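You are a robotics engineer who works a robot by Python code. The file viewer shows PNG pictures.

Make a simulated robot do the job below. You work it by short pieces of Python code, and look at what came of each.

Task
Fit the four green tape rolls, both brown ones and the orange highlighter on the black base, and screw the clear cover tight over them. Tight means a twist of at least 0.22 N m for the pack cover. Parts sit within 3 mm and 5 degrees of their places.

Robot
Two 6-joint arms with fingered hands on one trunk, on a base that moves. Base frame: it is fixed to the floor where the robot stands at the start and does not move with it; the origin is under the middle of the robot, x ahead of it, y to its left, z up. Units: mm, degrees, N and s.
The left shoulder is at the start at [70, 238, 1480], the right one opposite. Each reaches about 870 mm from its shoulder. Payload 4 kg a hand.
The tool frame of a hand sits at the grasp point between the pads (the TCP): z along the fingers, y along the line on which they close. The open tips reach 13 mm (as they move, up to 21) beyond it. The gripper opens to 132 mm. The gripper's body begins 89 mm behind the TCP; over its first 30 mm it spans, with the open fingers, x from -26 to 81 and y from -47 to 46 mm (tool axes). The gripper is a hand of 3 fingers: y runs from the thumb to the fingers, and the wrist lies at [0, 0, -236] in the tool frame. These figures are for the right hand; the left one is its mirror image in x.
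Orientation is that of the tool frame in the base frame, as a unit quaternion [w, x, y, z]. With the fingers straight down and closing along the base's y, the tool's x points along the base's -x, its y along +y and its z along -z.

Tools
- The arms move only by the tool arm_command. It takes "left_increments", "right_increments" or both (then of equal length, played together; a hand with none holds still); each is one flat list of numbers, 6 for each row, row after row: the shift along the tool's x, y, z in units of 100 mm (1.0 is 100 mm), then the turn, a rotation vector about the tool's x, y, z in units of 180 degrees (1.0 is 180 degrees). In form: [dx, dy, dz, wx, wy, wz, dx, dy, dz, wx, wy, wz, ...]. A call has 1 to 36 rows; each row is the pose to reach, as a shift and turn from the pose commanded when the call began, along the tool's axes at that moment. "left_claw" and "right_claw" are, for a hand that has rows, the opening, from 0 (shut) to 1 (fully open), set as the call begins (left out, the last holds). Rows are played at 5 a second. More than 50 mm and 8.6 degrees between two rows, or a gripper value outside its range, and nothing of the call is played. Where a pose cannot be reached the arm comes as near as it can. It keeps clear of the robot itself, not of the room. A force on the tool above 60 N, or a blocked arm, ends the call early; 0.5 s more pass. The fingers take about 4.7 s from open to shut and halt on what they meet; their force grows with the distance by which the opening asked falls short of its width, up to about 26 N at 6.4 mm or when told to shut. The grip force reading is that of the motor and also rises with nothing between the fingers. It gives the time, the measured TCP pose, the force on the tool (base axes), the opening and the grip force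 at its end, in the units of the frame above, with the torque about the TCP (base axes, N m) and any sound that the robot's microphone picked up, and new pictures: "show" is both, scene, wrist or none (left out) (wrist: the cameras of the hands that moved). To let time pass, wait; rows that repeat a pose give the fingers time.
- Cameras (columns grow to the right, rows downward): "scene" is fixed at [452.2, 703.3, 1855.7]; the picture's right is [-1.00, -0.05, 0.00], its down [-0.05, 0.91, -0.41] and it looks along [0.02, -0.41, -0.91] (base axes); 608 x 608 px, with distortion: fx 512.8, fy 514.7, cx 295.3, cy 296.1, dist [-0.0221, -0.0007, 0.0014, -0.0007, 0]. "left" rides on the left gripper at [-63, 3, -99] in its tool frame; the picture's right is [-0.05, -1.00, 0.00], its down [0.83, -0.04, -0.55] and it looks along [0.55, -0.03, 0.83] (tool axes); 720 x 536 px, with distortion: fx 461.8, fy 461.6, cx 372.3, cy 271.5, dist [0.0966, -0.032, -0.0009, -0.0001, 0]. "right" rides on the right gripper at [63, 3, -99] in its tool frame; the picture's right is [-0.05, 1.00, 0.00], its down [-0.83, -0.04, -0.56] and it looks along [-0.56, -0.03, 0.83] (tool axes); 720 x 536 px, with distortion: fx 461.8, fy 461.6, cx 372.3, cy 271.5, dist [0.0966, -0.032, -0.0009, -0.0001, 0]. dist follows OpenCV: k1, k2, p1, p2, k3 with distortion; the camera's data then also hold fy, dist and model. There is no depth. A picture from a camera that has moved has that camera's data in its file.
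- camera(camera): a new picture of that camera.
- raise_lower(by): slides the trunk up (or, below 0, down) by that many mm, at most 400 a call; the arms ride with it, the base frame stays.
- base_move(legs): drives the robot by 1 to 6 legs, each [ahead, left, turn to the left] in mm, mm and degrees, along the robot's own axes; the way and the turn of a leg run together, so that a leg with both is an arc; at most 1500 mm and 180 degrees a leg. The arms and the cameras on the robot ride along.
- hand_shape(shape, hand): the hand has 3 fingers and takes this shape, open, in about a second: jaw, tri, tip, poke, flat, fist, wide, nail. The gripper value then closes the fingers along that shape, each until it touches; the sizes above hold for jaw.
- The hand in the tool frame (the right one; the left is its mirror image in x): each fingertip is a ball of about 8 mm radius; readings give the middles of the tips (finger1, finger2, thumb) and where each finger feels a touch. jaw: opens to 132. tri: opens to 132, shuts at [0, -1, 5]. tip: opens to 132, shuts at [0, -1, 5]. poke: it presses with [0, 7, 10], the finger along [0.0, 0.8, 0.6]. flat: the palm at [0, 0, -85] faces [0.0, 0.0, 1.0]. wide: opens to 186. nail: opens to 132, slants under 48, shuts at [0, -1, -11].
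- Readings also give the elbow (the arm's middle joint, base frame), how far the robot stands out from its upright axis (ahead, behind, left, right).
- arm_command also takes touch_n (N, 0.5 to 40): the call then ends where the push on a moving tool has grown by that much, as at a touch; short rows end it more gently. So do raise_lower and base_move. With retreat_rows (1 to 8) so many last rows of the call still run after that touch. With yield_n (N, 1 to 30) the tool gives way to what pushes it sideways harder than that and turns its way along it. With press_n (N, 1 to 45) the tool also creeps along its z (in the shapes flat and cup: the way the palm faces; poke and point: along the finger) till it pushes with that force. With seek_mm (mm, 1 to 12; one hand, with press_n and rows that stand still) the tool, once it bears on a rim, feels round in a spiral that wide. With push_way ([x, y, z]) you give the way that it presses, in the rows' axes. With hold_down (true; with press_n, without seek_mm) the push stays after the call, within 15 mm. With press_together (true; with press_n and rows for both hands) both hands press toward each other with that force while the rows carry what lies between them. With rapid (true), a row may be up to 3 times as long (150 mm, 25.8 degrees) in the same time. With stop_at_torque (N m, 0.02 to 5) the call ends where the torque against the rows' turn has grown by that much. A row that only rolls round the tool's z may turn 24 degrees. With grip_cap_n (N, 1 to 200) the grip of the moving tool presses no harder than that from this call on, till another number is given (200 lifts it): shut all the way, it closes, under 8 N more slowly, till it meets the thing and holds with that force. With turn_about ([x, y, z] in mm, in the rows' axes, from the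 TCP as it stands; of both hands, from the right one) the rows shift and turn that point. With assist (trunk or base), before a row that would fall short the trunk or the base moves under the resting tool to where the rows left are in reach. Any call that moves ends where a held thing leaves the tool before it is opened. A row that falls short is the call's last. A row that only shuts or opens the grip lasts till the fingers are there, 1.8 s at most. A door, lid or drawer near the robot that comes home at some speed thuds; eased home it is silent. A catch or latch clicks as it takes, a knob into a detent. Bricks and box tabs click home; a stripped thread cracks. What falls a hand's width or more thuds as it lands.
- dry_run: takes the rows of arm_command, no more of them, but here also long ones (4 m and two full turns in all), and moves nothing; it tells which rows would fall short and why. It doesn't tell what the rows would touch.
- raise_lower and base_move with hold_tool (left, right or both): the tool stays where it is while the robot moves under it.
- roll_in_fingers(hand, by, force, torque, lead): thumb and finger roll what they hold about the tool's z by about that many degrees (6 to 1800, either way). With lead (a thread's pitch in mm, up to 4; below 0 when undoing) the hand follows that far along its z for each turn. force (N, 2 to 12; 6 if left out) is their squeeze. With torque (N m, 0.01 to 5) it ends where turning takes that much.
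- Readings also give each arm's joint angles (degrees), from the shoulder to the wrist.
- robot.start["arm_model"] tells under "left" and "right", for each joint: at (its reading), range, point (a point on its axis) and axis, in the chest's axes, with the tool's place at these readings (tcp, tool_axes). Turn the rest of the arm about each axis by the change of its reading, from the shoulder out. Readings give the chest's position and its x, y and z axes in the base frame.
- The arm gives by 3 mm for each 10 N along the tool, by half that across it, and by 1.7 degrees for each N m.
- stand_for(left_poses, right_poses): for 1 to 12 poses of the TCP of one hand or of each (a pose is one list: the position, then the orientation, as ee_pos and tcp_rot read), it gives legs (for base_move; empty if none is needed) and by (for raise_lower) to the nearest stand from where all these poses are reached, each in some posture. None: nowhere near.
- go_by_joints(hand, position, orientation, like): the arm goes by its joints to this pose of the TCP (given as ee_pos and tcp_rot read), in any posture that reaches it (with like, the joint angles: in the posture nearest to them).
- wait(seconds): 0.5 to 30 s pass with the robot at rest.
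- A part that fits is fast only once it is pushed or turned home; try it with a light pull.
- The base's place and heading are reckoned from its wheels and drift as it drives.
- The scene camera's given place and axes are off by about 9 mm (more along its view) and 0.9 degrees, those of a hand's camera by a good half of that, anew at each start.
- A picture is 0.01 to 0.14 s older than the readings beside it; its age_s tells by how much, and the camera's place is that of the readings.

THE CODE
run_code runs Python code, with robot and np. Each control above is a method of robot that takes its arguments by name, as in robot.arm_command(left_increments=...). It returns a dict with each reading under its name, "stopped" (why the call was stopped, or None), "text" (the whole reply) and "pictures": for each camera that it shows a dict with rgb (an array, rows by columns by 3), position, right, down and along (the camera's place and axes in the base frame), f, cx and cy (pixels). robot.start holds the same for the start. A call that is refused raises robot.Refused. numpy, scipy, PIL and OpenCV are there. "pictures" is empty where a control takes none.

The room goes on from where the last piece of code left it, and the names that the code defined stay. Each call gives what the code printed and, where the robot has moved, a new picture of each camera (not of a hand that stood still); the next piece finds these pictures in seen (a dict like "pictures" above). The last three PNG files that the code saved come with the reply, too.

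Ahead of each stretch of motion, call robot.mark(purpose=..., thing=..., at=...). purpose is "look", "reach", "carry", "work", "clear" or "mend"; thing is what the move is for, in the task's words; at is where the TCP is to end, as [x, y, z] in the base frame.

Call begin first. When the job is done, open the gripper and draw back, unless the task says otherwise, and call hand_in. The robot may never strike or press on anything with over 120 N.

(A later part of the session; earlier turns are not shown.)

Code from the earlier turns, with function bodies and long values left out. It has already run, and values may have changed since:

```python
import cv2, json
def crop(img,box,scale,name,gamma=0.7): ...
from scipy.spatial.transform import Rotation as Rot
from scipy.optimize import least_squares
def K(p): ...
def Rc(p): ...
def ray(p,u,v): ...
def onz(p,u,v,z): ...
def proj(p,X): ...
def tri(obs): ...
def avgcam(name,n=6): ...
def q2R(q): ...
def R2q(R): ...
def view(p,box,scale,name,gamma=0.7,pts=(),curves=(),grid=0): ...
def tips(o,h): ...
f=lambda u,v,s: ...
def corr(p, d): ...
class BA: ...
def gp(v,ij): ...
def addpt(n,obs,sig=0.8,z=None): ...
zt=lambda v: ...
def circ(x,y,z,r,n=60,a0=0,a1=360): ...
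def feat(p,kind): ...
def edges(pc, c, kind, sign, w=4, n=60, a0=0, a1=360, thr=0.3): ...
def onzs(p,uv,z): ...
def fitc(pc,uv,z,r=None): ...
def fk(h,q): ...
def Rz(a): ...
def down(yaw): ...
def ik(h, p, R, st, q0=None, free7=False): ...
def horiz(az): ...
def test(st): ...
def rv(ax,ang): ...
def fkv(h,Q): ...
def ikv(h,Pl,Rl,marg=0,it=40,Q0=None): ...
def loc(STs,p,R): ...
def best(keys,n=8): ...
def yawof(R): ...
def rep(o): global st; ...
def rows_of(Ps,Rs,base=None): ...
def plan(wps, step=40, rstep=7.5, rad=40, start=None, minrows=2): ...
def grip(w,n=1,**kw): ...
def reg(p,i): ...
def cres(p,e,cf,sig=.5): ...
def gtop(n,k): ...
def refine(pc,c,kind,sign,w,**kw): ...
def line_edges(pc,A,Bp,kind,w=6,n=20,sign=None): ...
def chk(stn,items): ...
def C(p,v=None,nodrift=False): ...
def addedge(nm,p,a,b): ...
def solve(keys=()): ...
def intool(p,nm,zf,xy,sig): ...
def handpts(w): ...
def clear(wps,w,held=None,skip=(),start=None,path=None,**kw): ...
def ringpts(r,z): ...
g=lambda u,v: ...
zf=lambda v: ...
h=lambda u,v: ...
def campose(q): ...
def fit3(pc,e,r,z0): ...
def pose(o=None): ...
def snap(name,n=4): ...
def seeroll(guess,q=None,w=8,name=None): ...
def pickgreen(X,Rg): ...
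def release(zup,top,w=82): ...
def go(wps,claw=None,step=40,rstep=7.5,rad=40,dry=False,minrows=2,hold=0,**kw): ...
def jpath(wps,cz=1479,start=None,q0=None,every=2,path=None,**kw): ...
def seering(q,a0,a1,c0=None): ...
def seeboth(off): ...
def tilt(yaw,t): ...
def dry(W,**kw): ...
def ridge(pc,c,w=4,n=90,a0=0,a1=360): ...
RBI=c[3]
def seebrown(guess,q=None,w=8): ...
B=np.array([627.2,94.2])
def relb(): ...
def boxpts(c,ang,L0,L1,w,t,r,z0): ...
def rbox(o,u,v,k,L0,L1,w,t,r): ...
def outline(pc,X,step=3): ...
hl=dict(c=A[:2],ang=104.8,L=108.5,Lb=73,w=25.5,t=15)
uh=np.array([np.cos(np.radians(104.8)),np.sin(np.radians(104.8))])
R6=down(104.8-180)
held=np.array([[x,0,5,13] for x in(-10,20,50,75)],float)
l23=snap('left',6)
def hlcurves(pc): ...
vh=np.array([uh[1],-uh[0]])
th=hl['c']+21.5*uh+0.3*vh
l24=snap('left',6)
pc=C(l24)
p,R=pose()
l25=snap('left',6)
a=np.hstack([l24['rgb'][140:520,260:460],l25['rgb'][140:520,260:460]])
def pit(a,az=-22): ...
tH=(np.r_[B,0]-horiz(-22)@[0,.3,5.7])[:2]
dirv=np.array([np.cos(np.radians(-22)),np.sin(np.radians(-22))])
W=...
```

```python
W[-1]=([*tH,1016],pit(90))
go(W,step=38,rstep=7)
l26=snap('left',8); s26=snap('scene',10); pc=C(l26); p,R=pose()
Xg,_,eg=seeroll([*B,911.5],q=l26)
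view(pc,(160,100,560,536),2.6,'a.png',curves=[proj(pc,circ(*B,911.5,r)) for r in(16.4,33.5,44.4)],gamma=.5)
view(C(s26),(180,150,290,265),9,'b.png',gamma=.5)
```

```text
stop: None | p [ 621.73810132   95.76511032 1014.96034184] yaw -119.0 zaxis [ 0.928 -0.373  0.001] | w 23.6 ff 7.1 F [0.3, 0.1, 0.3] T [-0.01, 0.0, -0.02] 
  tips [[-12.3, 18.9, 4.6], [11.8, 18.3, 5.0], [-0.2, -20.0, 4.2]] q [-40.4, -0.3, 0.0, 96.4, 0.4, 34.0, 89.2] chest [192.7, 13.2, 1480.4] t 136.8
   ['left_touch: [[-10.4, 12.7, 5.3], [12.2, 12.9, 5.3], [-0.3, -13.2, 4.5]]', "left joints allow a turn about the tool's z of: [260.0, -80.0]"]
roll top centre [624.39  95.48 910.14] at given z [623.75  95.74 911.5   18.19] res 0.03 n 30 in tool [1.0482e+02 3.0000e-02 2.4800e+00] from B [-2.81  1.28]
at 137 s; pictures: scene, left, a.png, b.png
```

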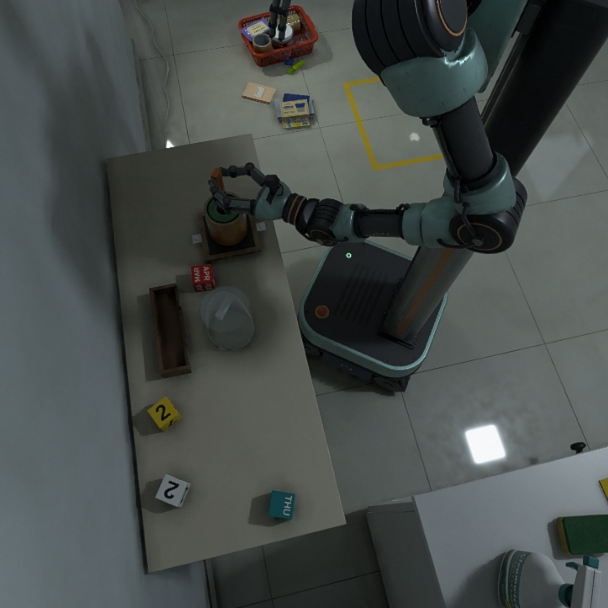

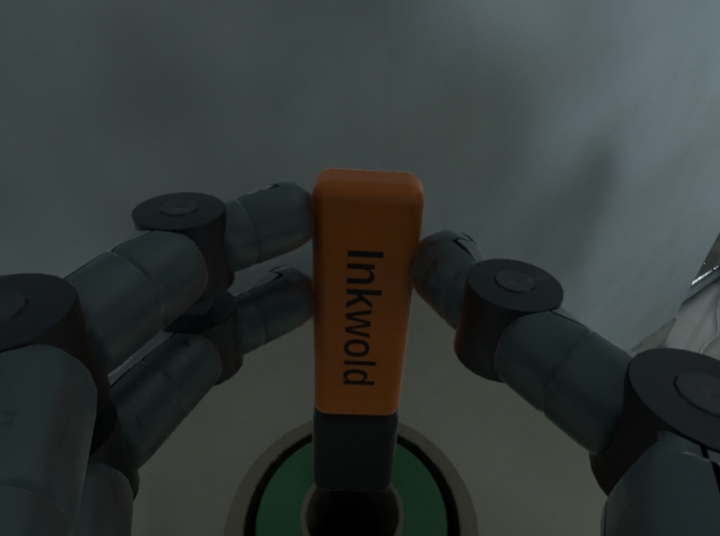

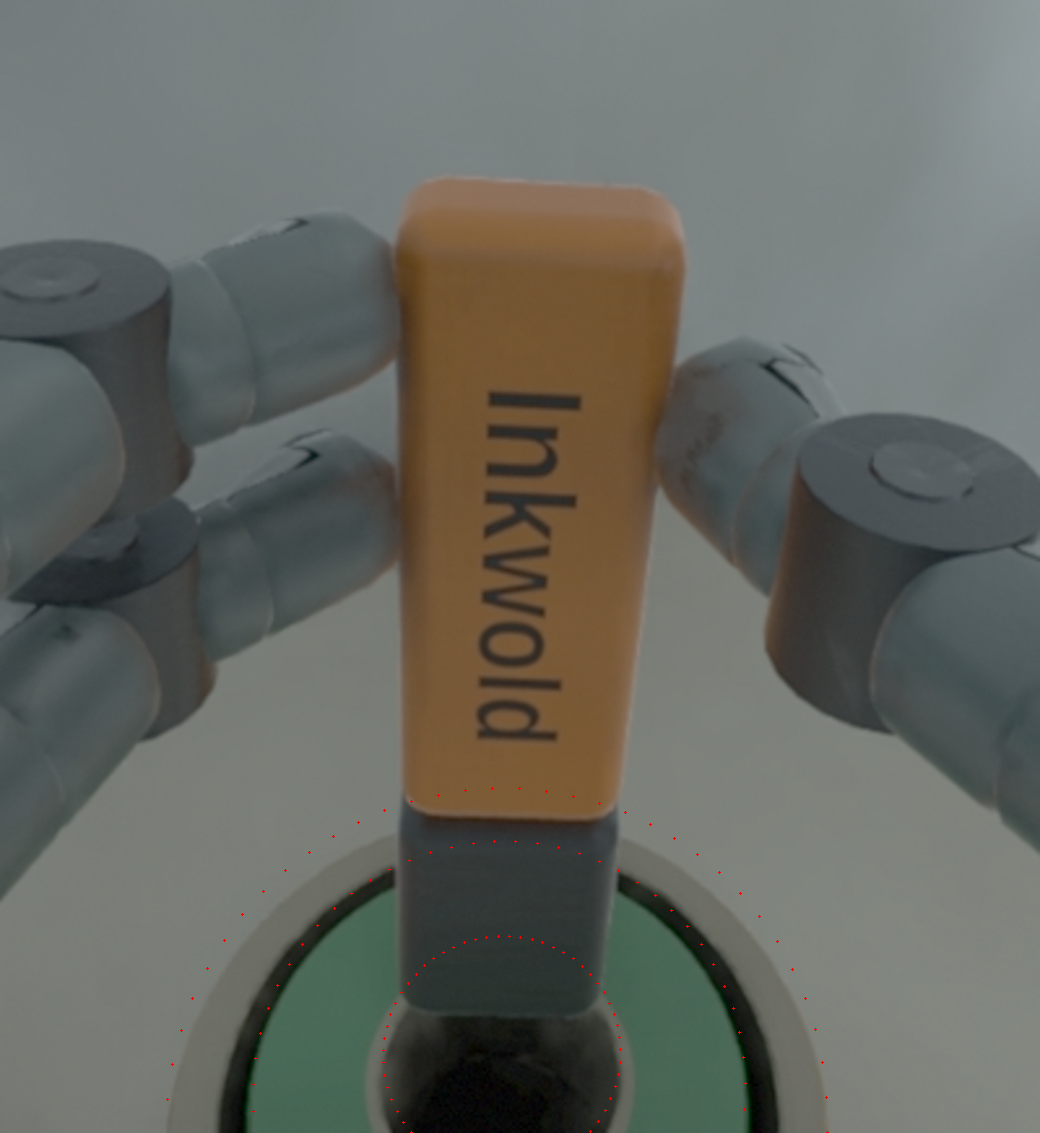

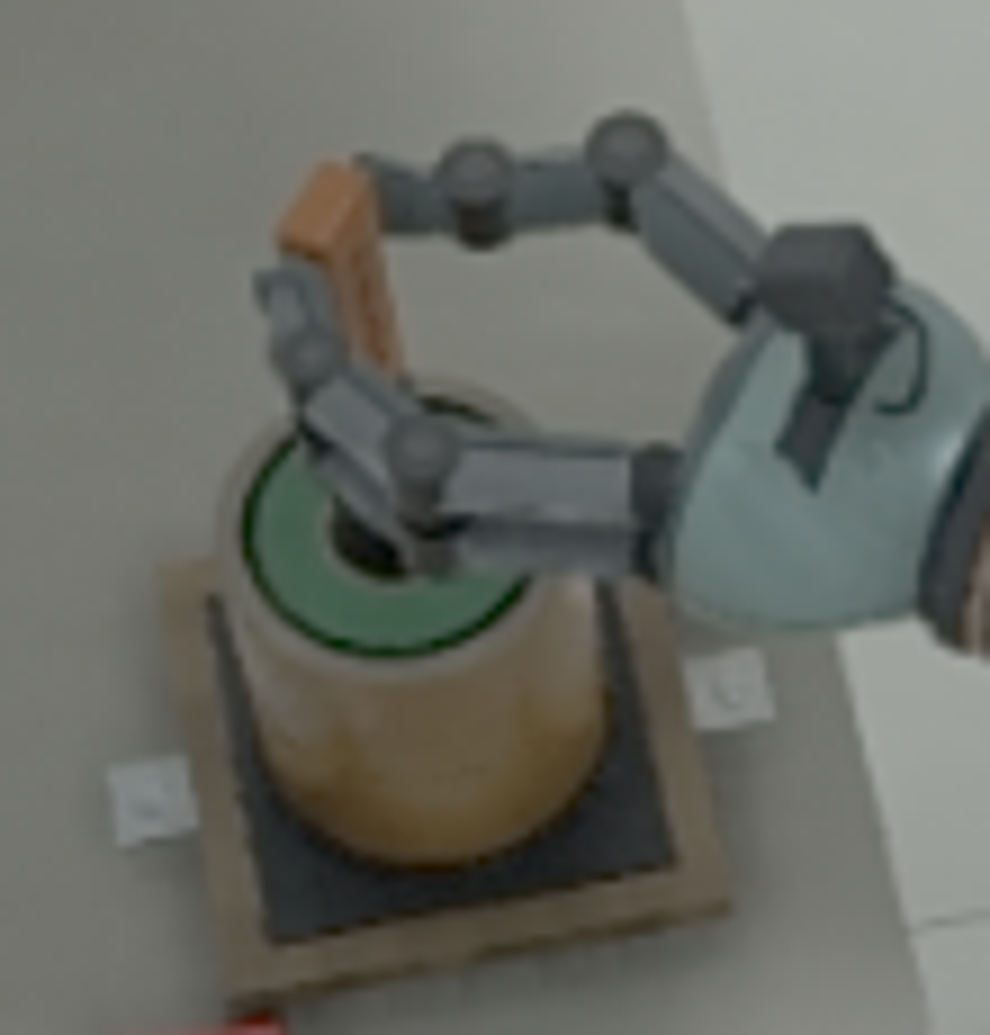

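```python
gg=lambda u,v:(160+u/2.6-.5,100+v/2.6-.5)
Eb=np.array([gg(*a) for a in[(396,260),(399,400),(402,600),(404,780),(686,250),(668,400),(644,600),(622,780),(450,177),(640,187),(440,817),(590,821)]])
Ec=np.array([gg(*a) for a in[(397,850),(401,980),(618,840),(602,980),(430,1013),(570,1016)]])
def hlworld(x,p,R,t=15,w=25.2,L=108.5):
    Rh=R@Rot.from_rotvec(np.radians([0,x[3],x[4]])).as_matrix(); o=p+R@x[:3]
    return rbox(o,*Rh.T,0,x[5],x[6],t,5),rbox(o,*Rh.T,x[5],L,x[7],t,3.5),o,o+Rh[:,0]*L
def sd(pc,X,E):
    H=cv2.convexHull(proj(pc,X).astype(np.float32)); return np.array([cv2.pointPolygonTest(H,(float(a),float(b)),True) for a,b in E])
def fh(x):
    A_,B_,_,_=hlworld(x,p,R); return np.r_[sd(pc,A_,Eb),sd(pc,B_,Ec),(x[2]-6.5)/1.0,x[3]/.7]
o=least_squares(fh,[-21,0,6.5,0,0,73,25.2,25.6],diff_step=None,jac=lambda x:np.array([(fh(x+.05*e)-fh(x-.05*e))/.1 for e in np.eye(8)]).T); HX=o.x; print(HX.round(2),o.fun.round(1))
A_,B_,top_,bot_=hlworld(HX,p,R); print('top',top_,'bottom',bot_,'in tool',R.T@(bot_-p))
for z in(908,910,912):
    c,e,res=refine(pc,[624.4,95.5,z,33.4],'green',-1,6,n=90); print(c,res,len(e))
sc=C(s26); c,e,res=refine(sc,[*B,911,33.4],'gray',-1,1.5,n=40,a0=-20,a1=120); print('scene green',c,res)
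view(sc,(200,160,250,230),18,'b.png',gamma=.5,curves=[outline(sc,A_,1),outline(sc,B_,1),proj(sc,circ(*B,911,35.5))])
```

```text
[-21.16  -0.23   6.26   0.31   0.44  73.45  24.78  25.67] [-0.3  0.2  0.3  0.  -0.5  0.6  0.  -0.3  0.1 -0.   0.2 -0.2 -0.7  0.4
  0.4 -0.1 -0.1 -0.  -0.2  0.4]
top [ 627.39562279   93.09594109 1036.12189358] bottom [627.51370668  94.71175071 927.63399003] in tool [87.33689385  0.60297246  5.67999123]
[625.16795646  95.10279505 908.          34.16639719] 0.04412083999625338 35
[624.1274317   95.53021463 910.          33.75091447] 0.04531911762496321 35
[623.07394068  95.96600943 912.          33.3372739 ] 0.053134817117424404 35
scene green [626.39710092  92.99094681 911.          33.68967142] 0.03502103919579014
at 137 s; pictures: b.png
```

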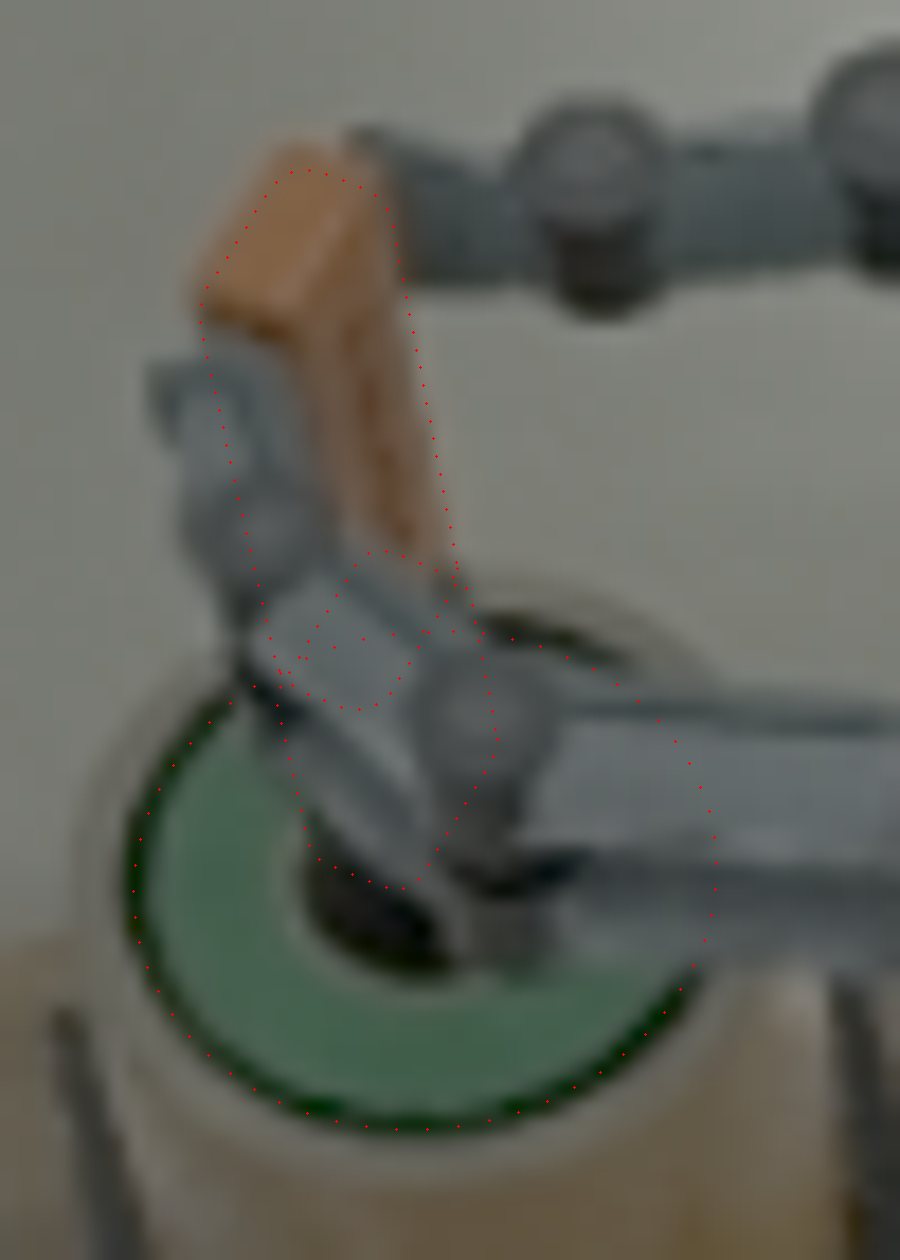

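```python
ax=(bot_-top_)/np.linalg.norm(bot_-top_); RV=Rot.from_rotvec(np.cross(ax,[0,0,-1.])).as_matrix()@R
bt=R.T@(bot_-p); HB=np.array([625.0,95.3]); tH=HB-(RV@bt)[:2]
robot.mark(purpose='carry',thing='orange highlighter',at=[float(tH[0]),float(tH[1]),936])
go([([*tH,1007],RV),([*tH,980],RV)],step=5,touch_n=1.5)
def seehl():
    global pc,p,R
    q=snap('left',8); s=snap('scene',10); pc=C(q); p,R=pose(); A_,B_,top_,bot_=hlworld(HX,p,R); print('top',top_.round(1),'bottom',bot_.round(1))
    c,e,res=refine(pc,[624.4,95.5,911,33.4],'green',-1,8,n=90); X=fit3(pc,e,33.4,911); print('green',X.round(1),c.round(1),res,len(e))
    view(pc,(130,100,590,536),2.4,'a.png',curves=[e,outline(pc,A_,5),outline(pc,B_,5)],gamma=.5)
    sc=C(s); view(sc,(195,170,255,235),16,'b.png',gamma=.5,curves=[outline(sc,A_,1),proj(sc,circ(*B,911,35.5))])
    return X,top_,bot_
X,top_,bot_=seehl()
```

```text
stop: None | p [618.80556049  97.79961371 978.62833188] yaw 120.0 zaxis [ 0.928 -0.374  0.002] | w 23.6 ff 6.5 F [0.7, 0.4, -0.5] T [0.01, -0.01, 0.0] 
  tips [[-12.3, 18.9, 4.6], [11.8, 18.3, 5.0], [-0.2, -20.0, 4.2]] q [-36.5, 0.0, 0.0, 86.6, 0.6, 40.0, 89.7] chest [192.7, 13.2, 1480.4] t 138.9
   ['left_touch: [[-10.8, 13.1, 4.4], [12.2, 13.0, 4.9], [-0.2, -13.6, 3.4]]', "left joints allow a turn about the tool's z of: [260.0, -80.0]"]
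top [624.5  95.3 999.8] bottom [624.4  96.  891.3]
green [622.9  94.9 909.5] [622.   95.3 911.   33. ] 0.0654044288981197 55
at 139 s; pictures: scene, left, a.png, b.png
```

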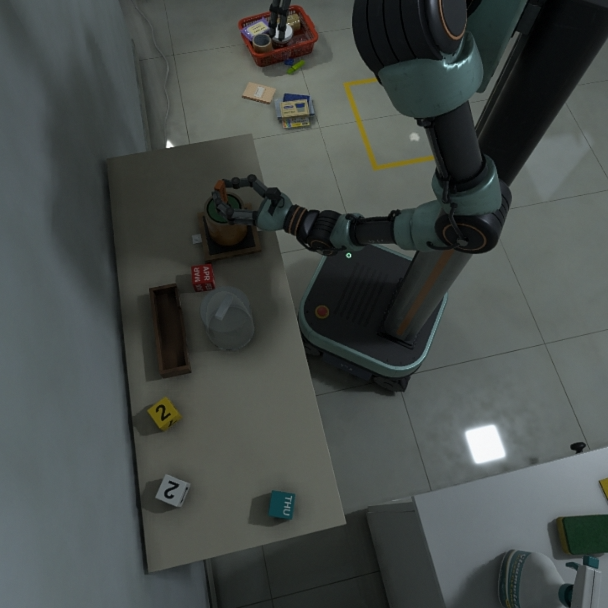

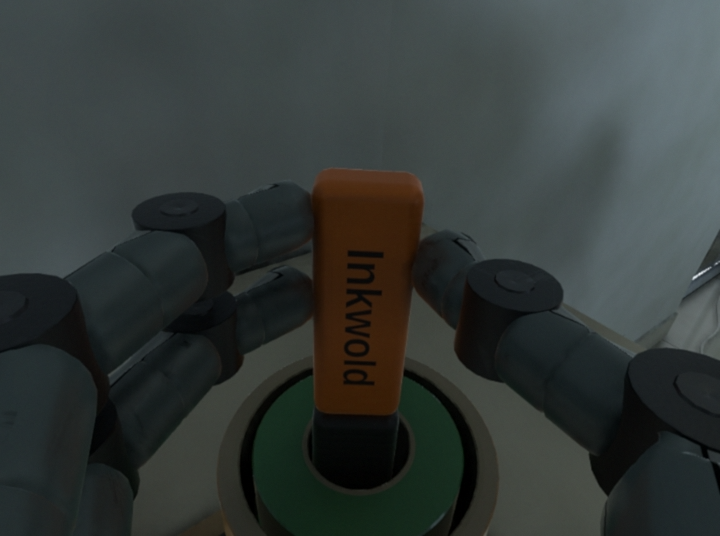

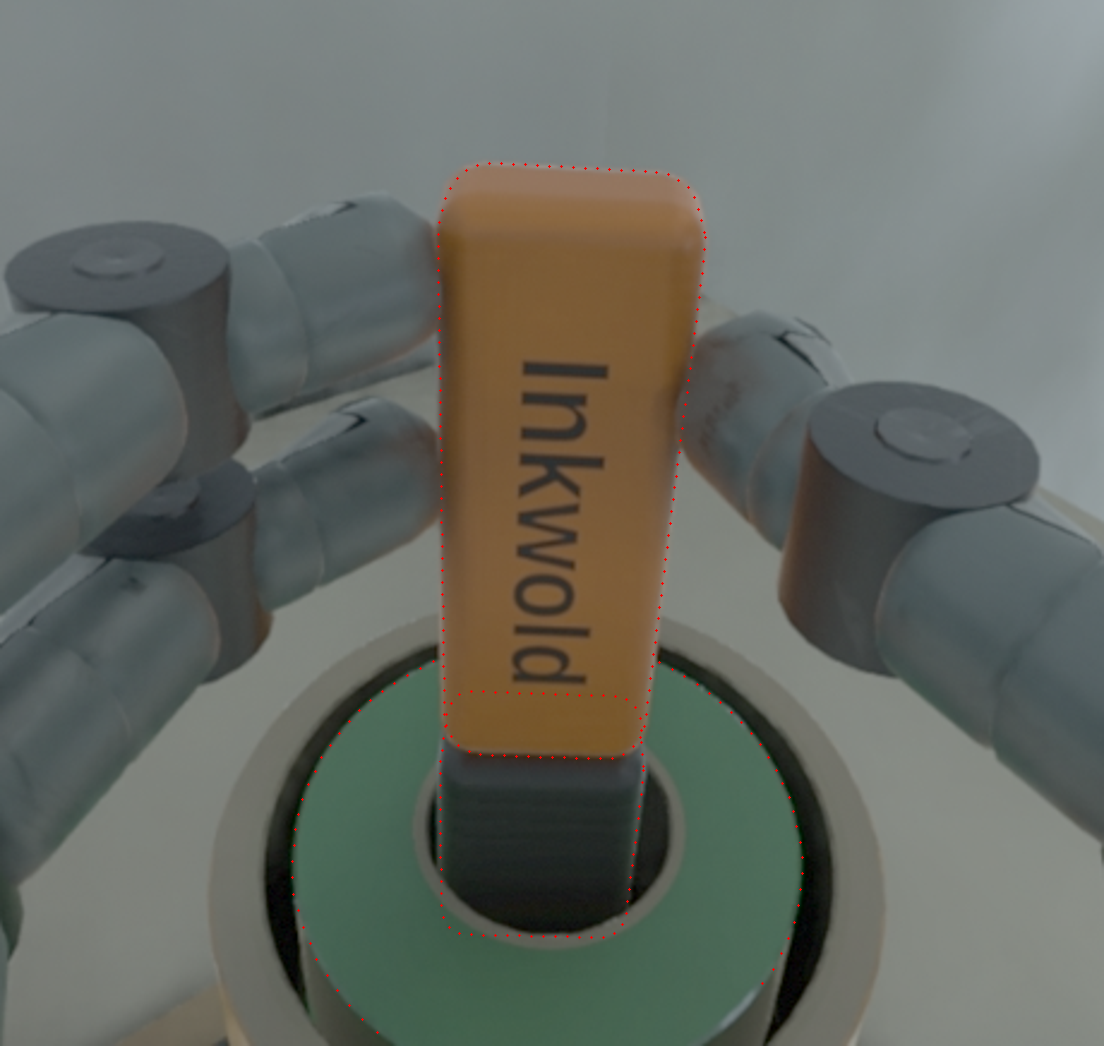

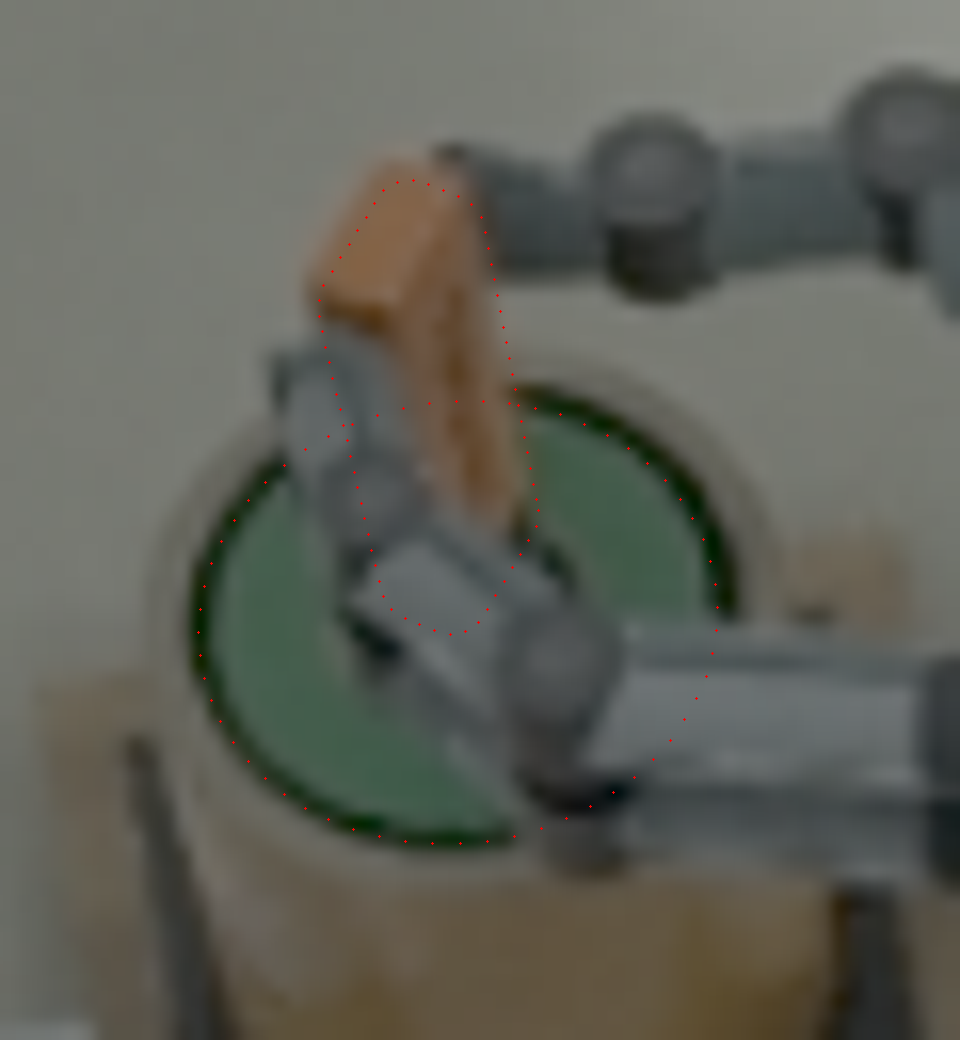

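```python
ax=(bot_-top_)/np.linalg.norm(bot_-top_); RV=Rot.from_rotvec(.7*np.cross(ax,[0,0,-1.])).as_matrix()@R
tH=p[:2]-0.9*R[:2,1]-0.3*R[:2,2]
go([([*tH,972],RV),([*tH,935.5],RV)],step=5,touch_n=1.5)
X,top_,bot_=seehl(); print('in tool',R.T@(X-p))
```

```text
stop: None | p [619.90158985  98.06624171 935.91312602] yaw 101.5 zaxis [ 0.928 -0.373  0.007] | w 23.0 ff 7.0 F [-1.0, 0.6, -0.5] T [0.02, -0.02, -0.01] 
  tips [[-12.3, 18.9, 4.6], [11.8, 20.0, 5.9], [0.0, -18.7, 4.1]] q [-30.0, -0.1, 0.0, 72.7, 0.5, 47.7, 90.3] chest [193.0, 13.1, 1480.4] t 141.4
   ['left_touch: [[-11.4, 13.2, 5.5], [11.6, 12.8, 4.9], [0.0, -11.9, 3.3]]', "left joints allow a turn about the tool's z of: [260.0, -80.0]"]
top [625.6  95.8 957.1] bottom [625.6  95.4 848.6]
green [623.5  95.6 910. ] [622.4  96.1 911.   33. ] 0.23340493055662392 31
in tool [25.99300286 -0.69485824  4.0565237 ]
at 141 s; pictures: scene, left, a.png, b.png
```

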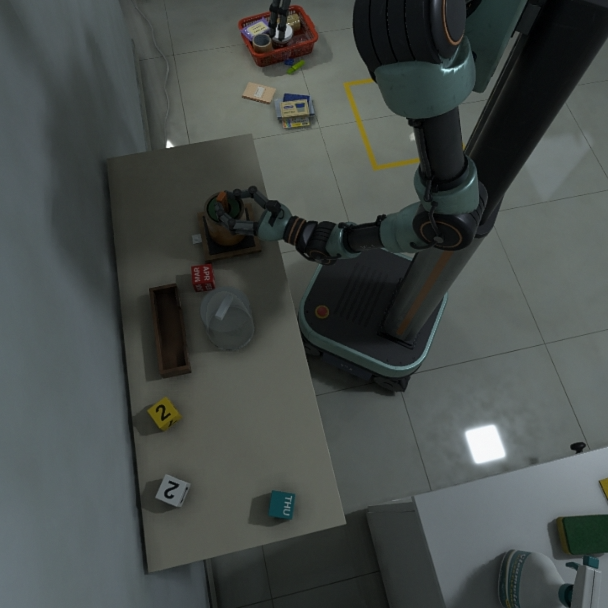

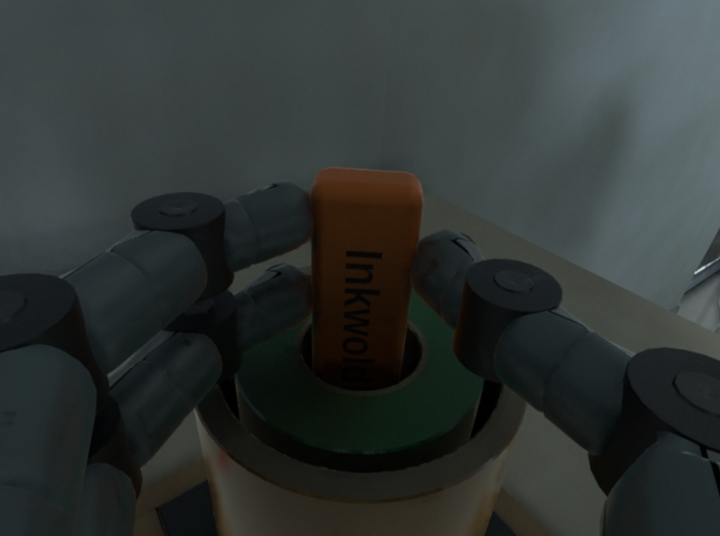

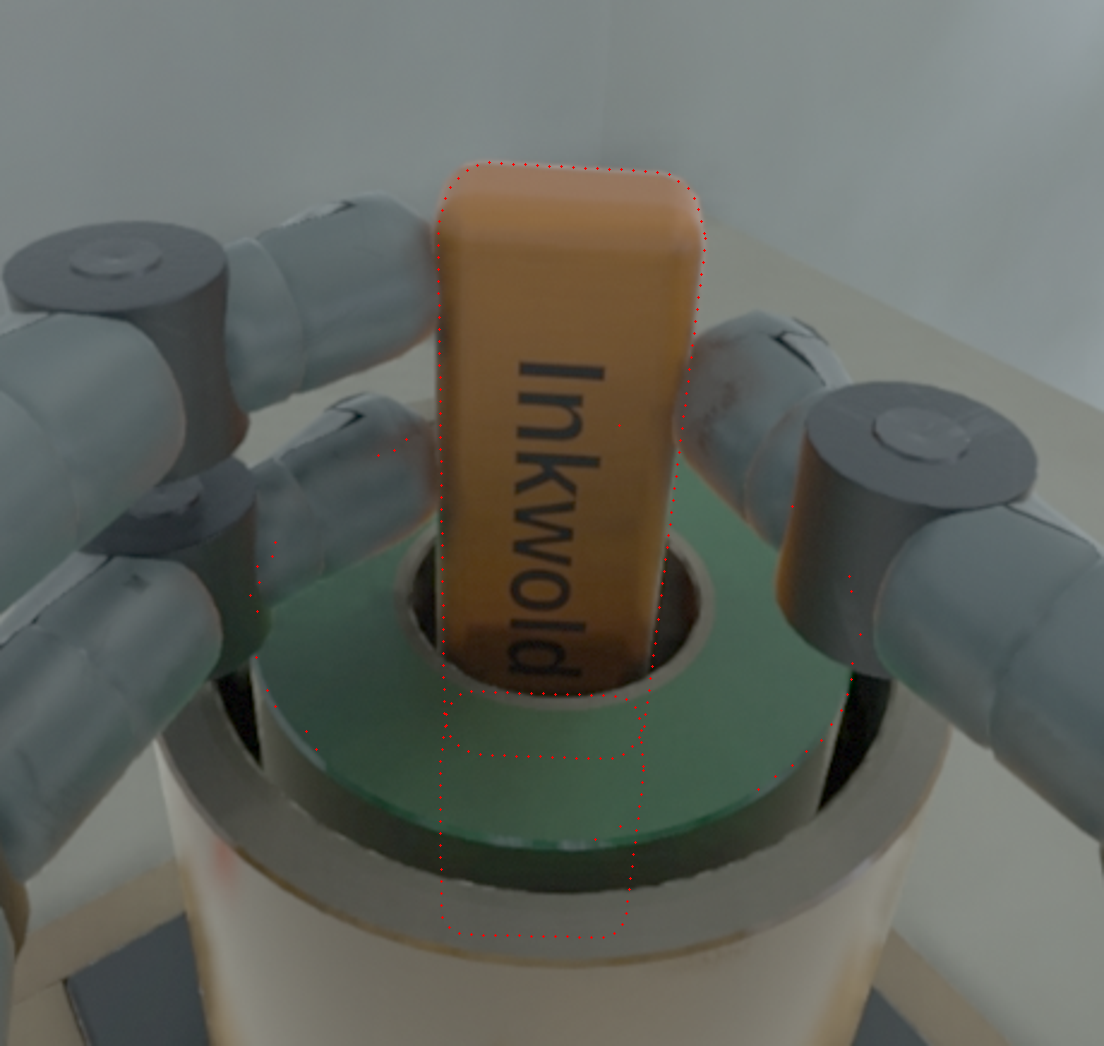

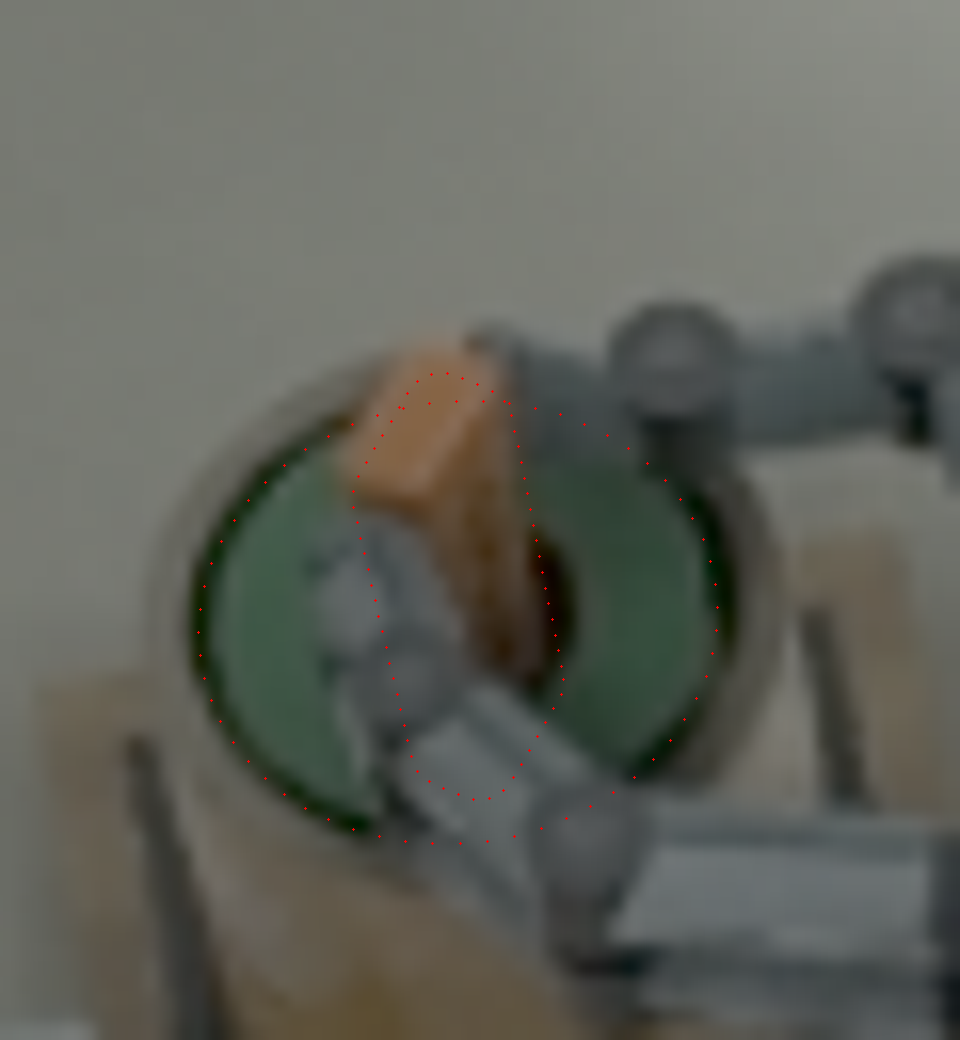

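```python
q=snap('left',10); pc=C(q)
e=edges(pc,[623.5,95.6,910,18.35],'green',1,5,n=40,a0=158-105,a1=158+115); X1=fit3(pc,e,18.35,910); print(X1,R.T@(X1-p),fitc(pc,e,910))
e2=edges(pc,[623.5,95.6,909,RBI],'gray',1,8,n=40,a0=158-60,a1=158+60); X2=fit3(pc,e2,RBI,909); print(X2,R.T@(X2-p),fitc(pc,e2,909))
s=snap('scene',30); sc=C(s)
view(pc,(180,300,540,510),3.5,'a.png',curves=[e,e2],gamma=.45)
view(sc,(210,190,240,222),28,'b.png',gamma=.5,grid=2)
print(R.T@((top_+bot_)/2-p))
```

```text
[624.11919084  95.86244023 908.4849112 ] [27.46333119 -0.18715353  4.54777753] (array([622.56715496,  96.54155031, 910.        ,  18.02762658]), 0.045291426013228886)
[623.97174602  95.44464703 907.62977224] [28.32312384 -0.62090131  4.5609394 ] (array([622.58420482,  96.05936853, 909.        ,  37.16853873]), 0.04896796976243678)
[33.08925573  0.18883238  5.97110473]
at 141 s; pictures: a.png, b.png
```

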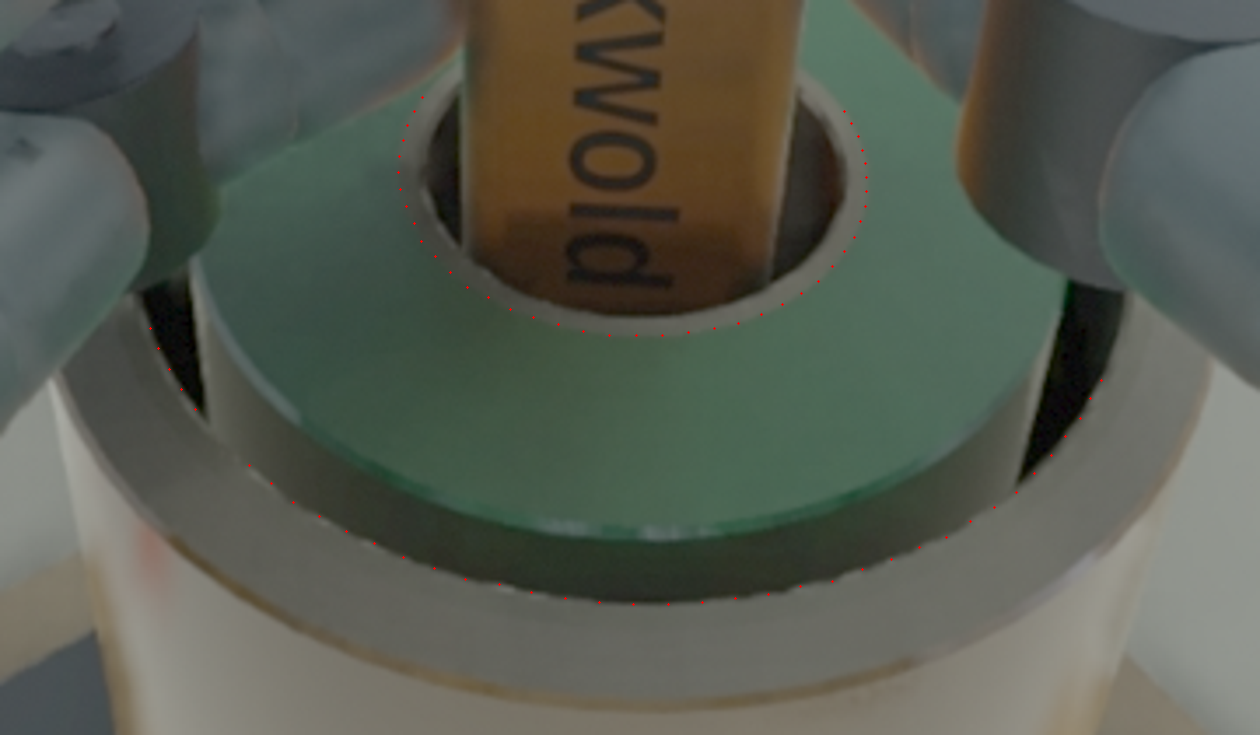

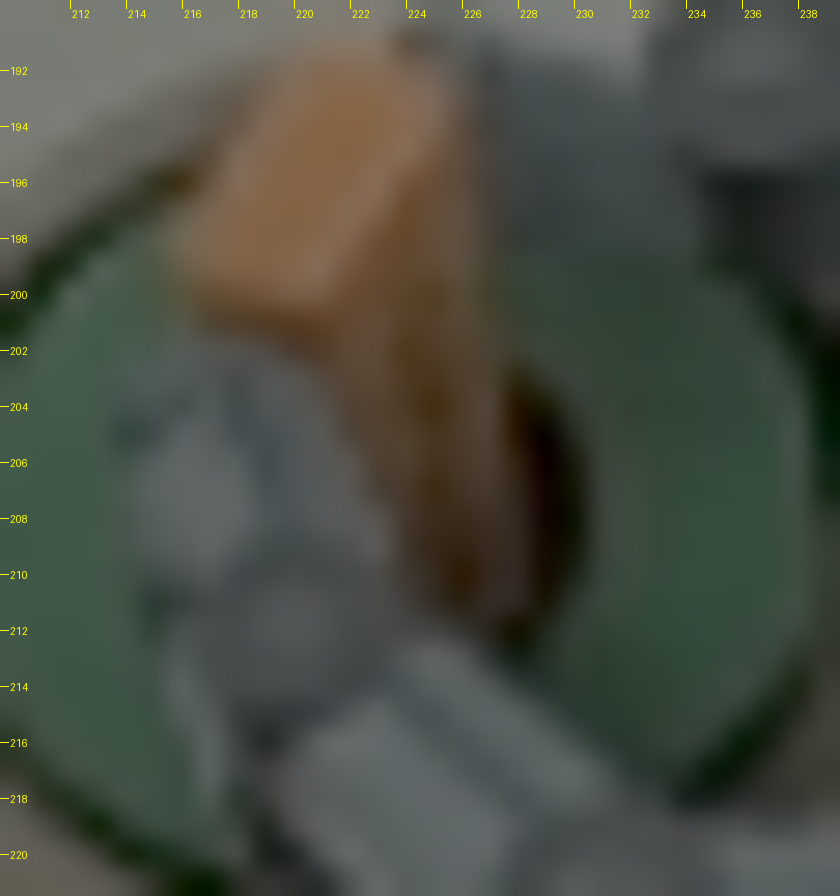

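```python
go([(p+R@[-.5,-.5,-1.0],R)],step=2)
robot.mark(purpose='clear',thing='orange highlighter',at=[float(p[0]),float(p[1]),960])
grip(36)
q=snap('left',10); l27=q; pc=C(q); p,R=pose(); s=snap('scene',20); sc=C(s)
view(pc,(180,200,540,510),3.2,'a.png',gamma=.45,grid=20)
view(sc,(200,185,250,235),18,'b.png',gamma=.5,grid=5)
```

```text
stop: None | p [617.73949426  96.20404571 937.06339901] yaw 97.7 zaxis [ 0.928 -0.373  0.006] | w 23.0 ff 7.2 F [-0.2, 0.5, -0.7] T [-0.02, 0.01, -0.01] 
  tips [[-12.3, 18.9, 4.6], [11.8, 20.0, 5.9], [0.0, -18.7, 4.1]] q [-30.3, -0.2, 0.0, 72.9, 0.4, 47.7, 90.2] chest [192.8, 13.1, 1480.4] t 142.1
   ['left_touch: [[-11.1, 12.5, 5.2], [12.5, 12.6, 5.2], [0.7, -12.1, 4.2]]', "left joints allow a turn about the tool's z of: [260.0, -80.0]"]
stop: None | p [617.84539665  96.19225613 937.07971495] yaw 98.0 zaxis [ 0.928 -0.373  0.006] | w 35.6 ff 0.1 F [-0.5, -0.5, -1.3] T [-0.01, -0.01, 0.0] 
  tips [[-12.3, 26.1, 4.7], [11.7, 26.2, 6.1], [-0.1, -26.9, 2.9]] q [-30.2, -0.2, 0.0, 72.9, 0.4, 47.7, 90.2] chest [192.8, 13.2, 1480.4] t 143.3
   ['left_mean force: [-0.09, -0.05, -0.13]', "left joints allow a turn about the tool's z of: [260.0, -80.0]"]
at 143 s; pictures: scene, left, a.png, b.png
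```

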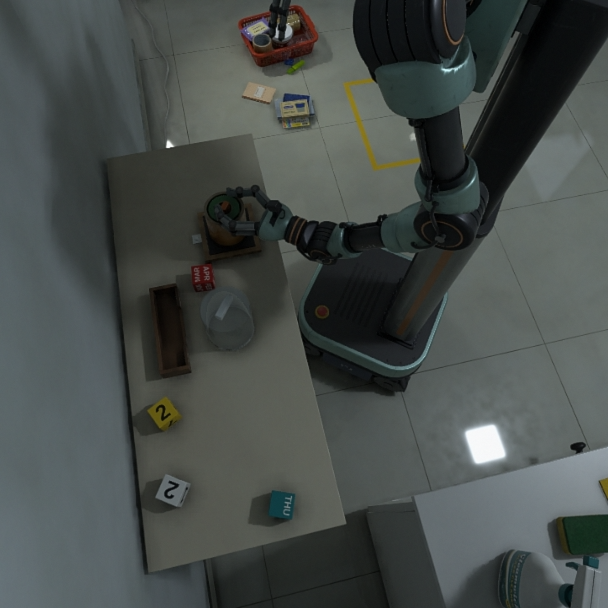

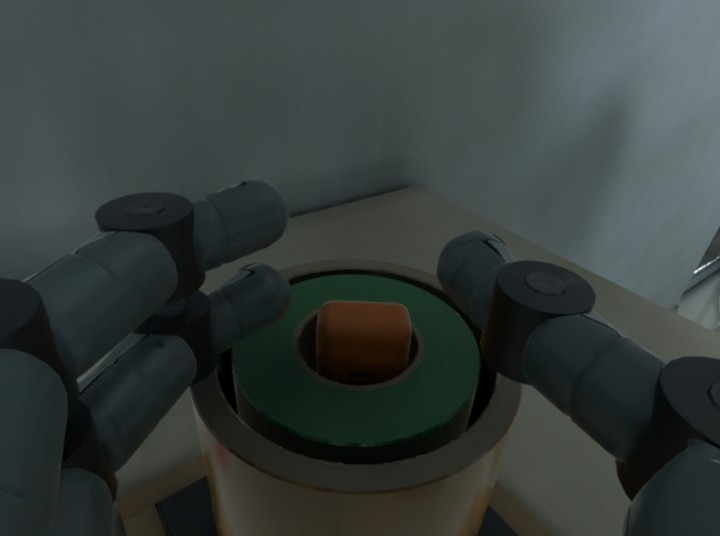

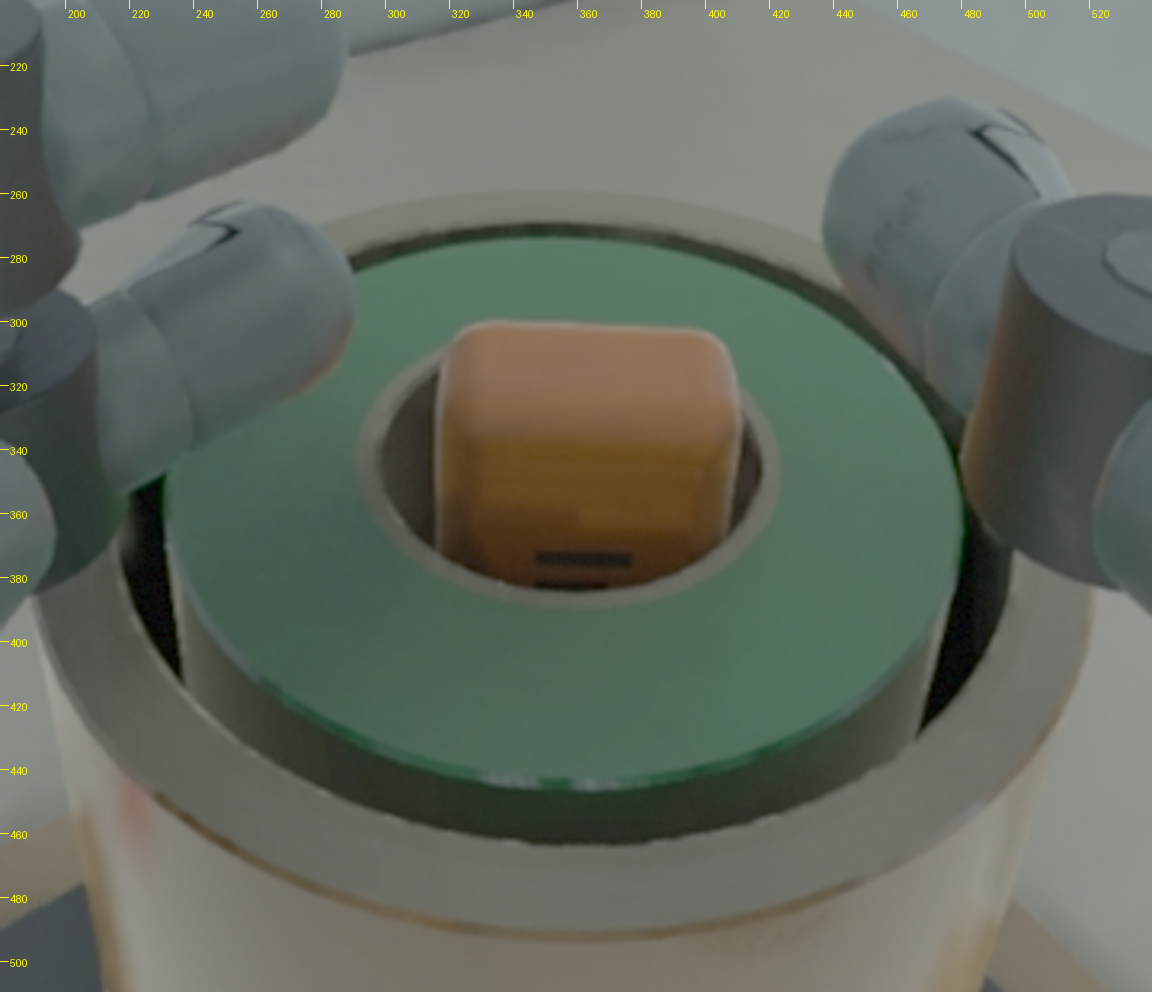

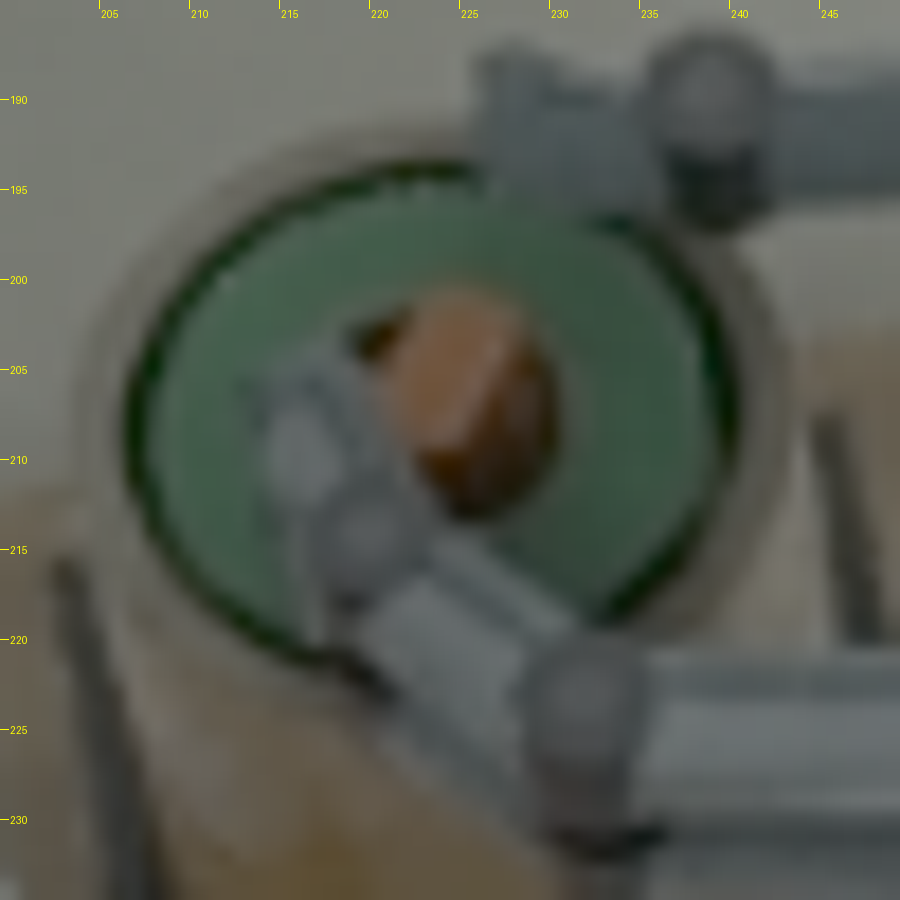

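```python
Xg,_,eg=seeroll([624,95.8,908.6],q=l27); Xb,_,_=seebrown([624,95.5,907.7],q=l27,w=4)
gg=lambda u,v:(180+u/3.2-.5,200+v/3.2-.5)
E2=np.array([gg(*a) for a in[(435,410),(435,470),(435,540),(741,410),(735,470),(729,530),(500,321),(590,324),(680,328),(452,340),(726,345)]])
# the letter I, in the held picture and now, as marks on the near face
def face_pt(pc_,uv,x,p_,R_):
    Rh=R_@Rot.from_rotvec(np.radians([0,x[3],x[4]])).as_matrix(); o=p_+R_@x[:3]; d=Rh.T@ray(pc_,*uv); c=Rh.T@(pc_['position']-o); return c+d*(-7.5-c[2])/d[2]
g0=lambda u,v:(160+u/2.6-.5,100+v/2.6-.5)
M=np.array([face_pt(C(l26),g0(*a),HX,*l26['pose']) for a in[(488,400),(581,403)]]); print(M)
Mi=np.array([gg(536,558),gg(632,561)])
def mk(x):
    Rh=Rot.from_rotvec(np.radians(x[3:6])).as_matrix()@horiz(-22); return rbox(x[:3],*Rh.T,0,HX[5],HX[6],15,5),Rh
def fh2(x):
    A_,Rh=mk(x); return np.r_[sd(pc,A_,E2)/.4,((proj(pc,x[:3]+M@Rh.T)-Mi)/.4).ravel(),x[3:5]/3,x[5]/10]
o=least_squares(fh2,[622,95,919,0,0,0],jac=lambda x:np.array([(fh2(x+.05*e)-fh2(x-.05*e))/.1 for e in np.eye(6)]).T); x=o.x
print(x.round(2),np.sqrt(np.diag(np.linalg.inv(o.jac.T@o.jac))).round(2),o.fun.round(1)); print('top from green',(x[:3]-Xg).round(2),'tool axes',(R.T@(x[:3]-Xg)).round(2))
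A_,Rh=mk(x)
c,e,res=refine(sc,[*B,911,33.4],'gray',-1,1.5,n=60,a0=140,a1=400); print('scene green',c,res)
view(pc,(280,280,440,400),8,'a.png',gamma=.45,curves=[outline(pc,A_,3),eg])
view(sc,(210,194,238,222),32,'b.png',gamma=.5,curves=[outline(sc,A_-Xg+c[:3],.7),proj(sc,circ(*c[:3],16.4))])
```

```text
roll top centre [623.81  94.25 909.92] at given z [625.25  93.63 908.6   18.65] res 0.07 n 75 in tool [27.19  0.73  6.09] from B [-3.39  0.05]
brown top centre [623.73  94.44 909.1 ] at given z [625.18  94.36 907.7   38.44] res 0.23 n 30 from tcp [  5.88  -1.75 -27.98] from B [-3.47  0.24]
[[16.08015066  4.16752432 -7.5       ]
 [15.95813115 -3.96277987 -7.5       ]]
[621.27  93.93 922.74   1.11   3.27   0.95] [0.4  0.18 0.21 0.9  2.07 0.79] [-1.1 -1.  -0.9 -0.   0.4 -0.4  1.7  1.8  2.6 -1.9 -2.9 -2.5  2.2  0.2
  0.8  0.4  1.1  0.1]
top from green [-2.55 -0.33 12.81] tool axes [-12.81  -1.4   -2.16]
scene green [626.39025868  93.36999606 911.          33.49586373] 0.2001520032140931
at 143 s; pictures: a.png, b.png
```

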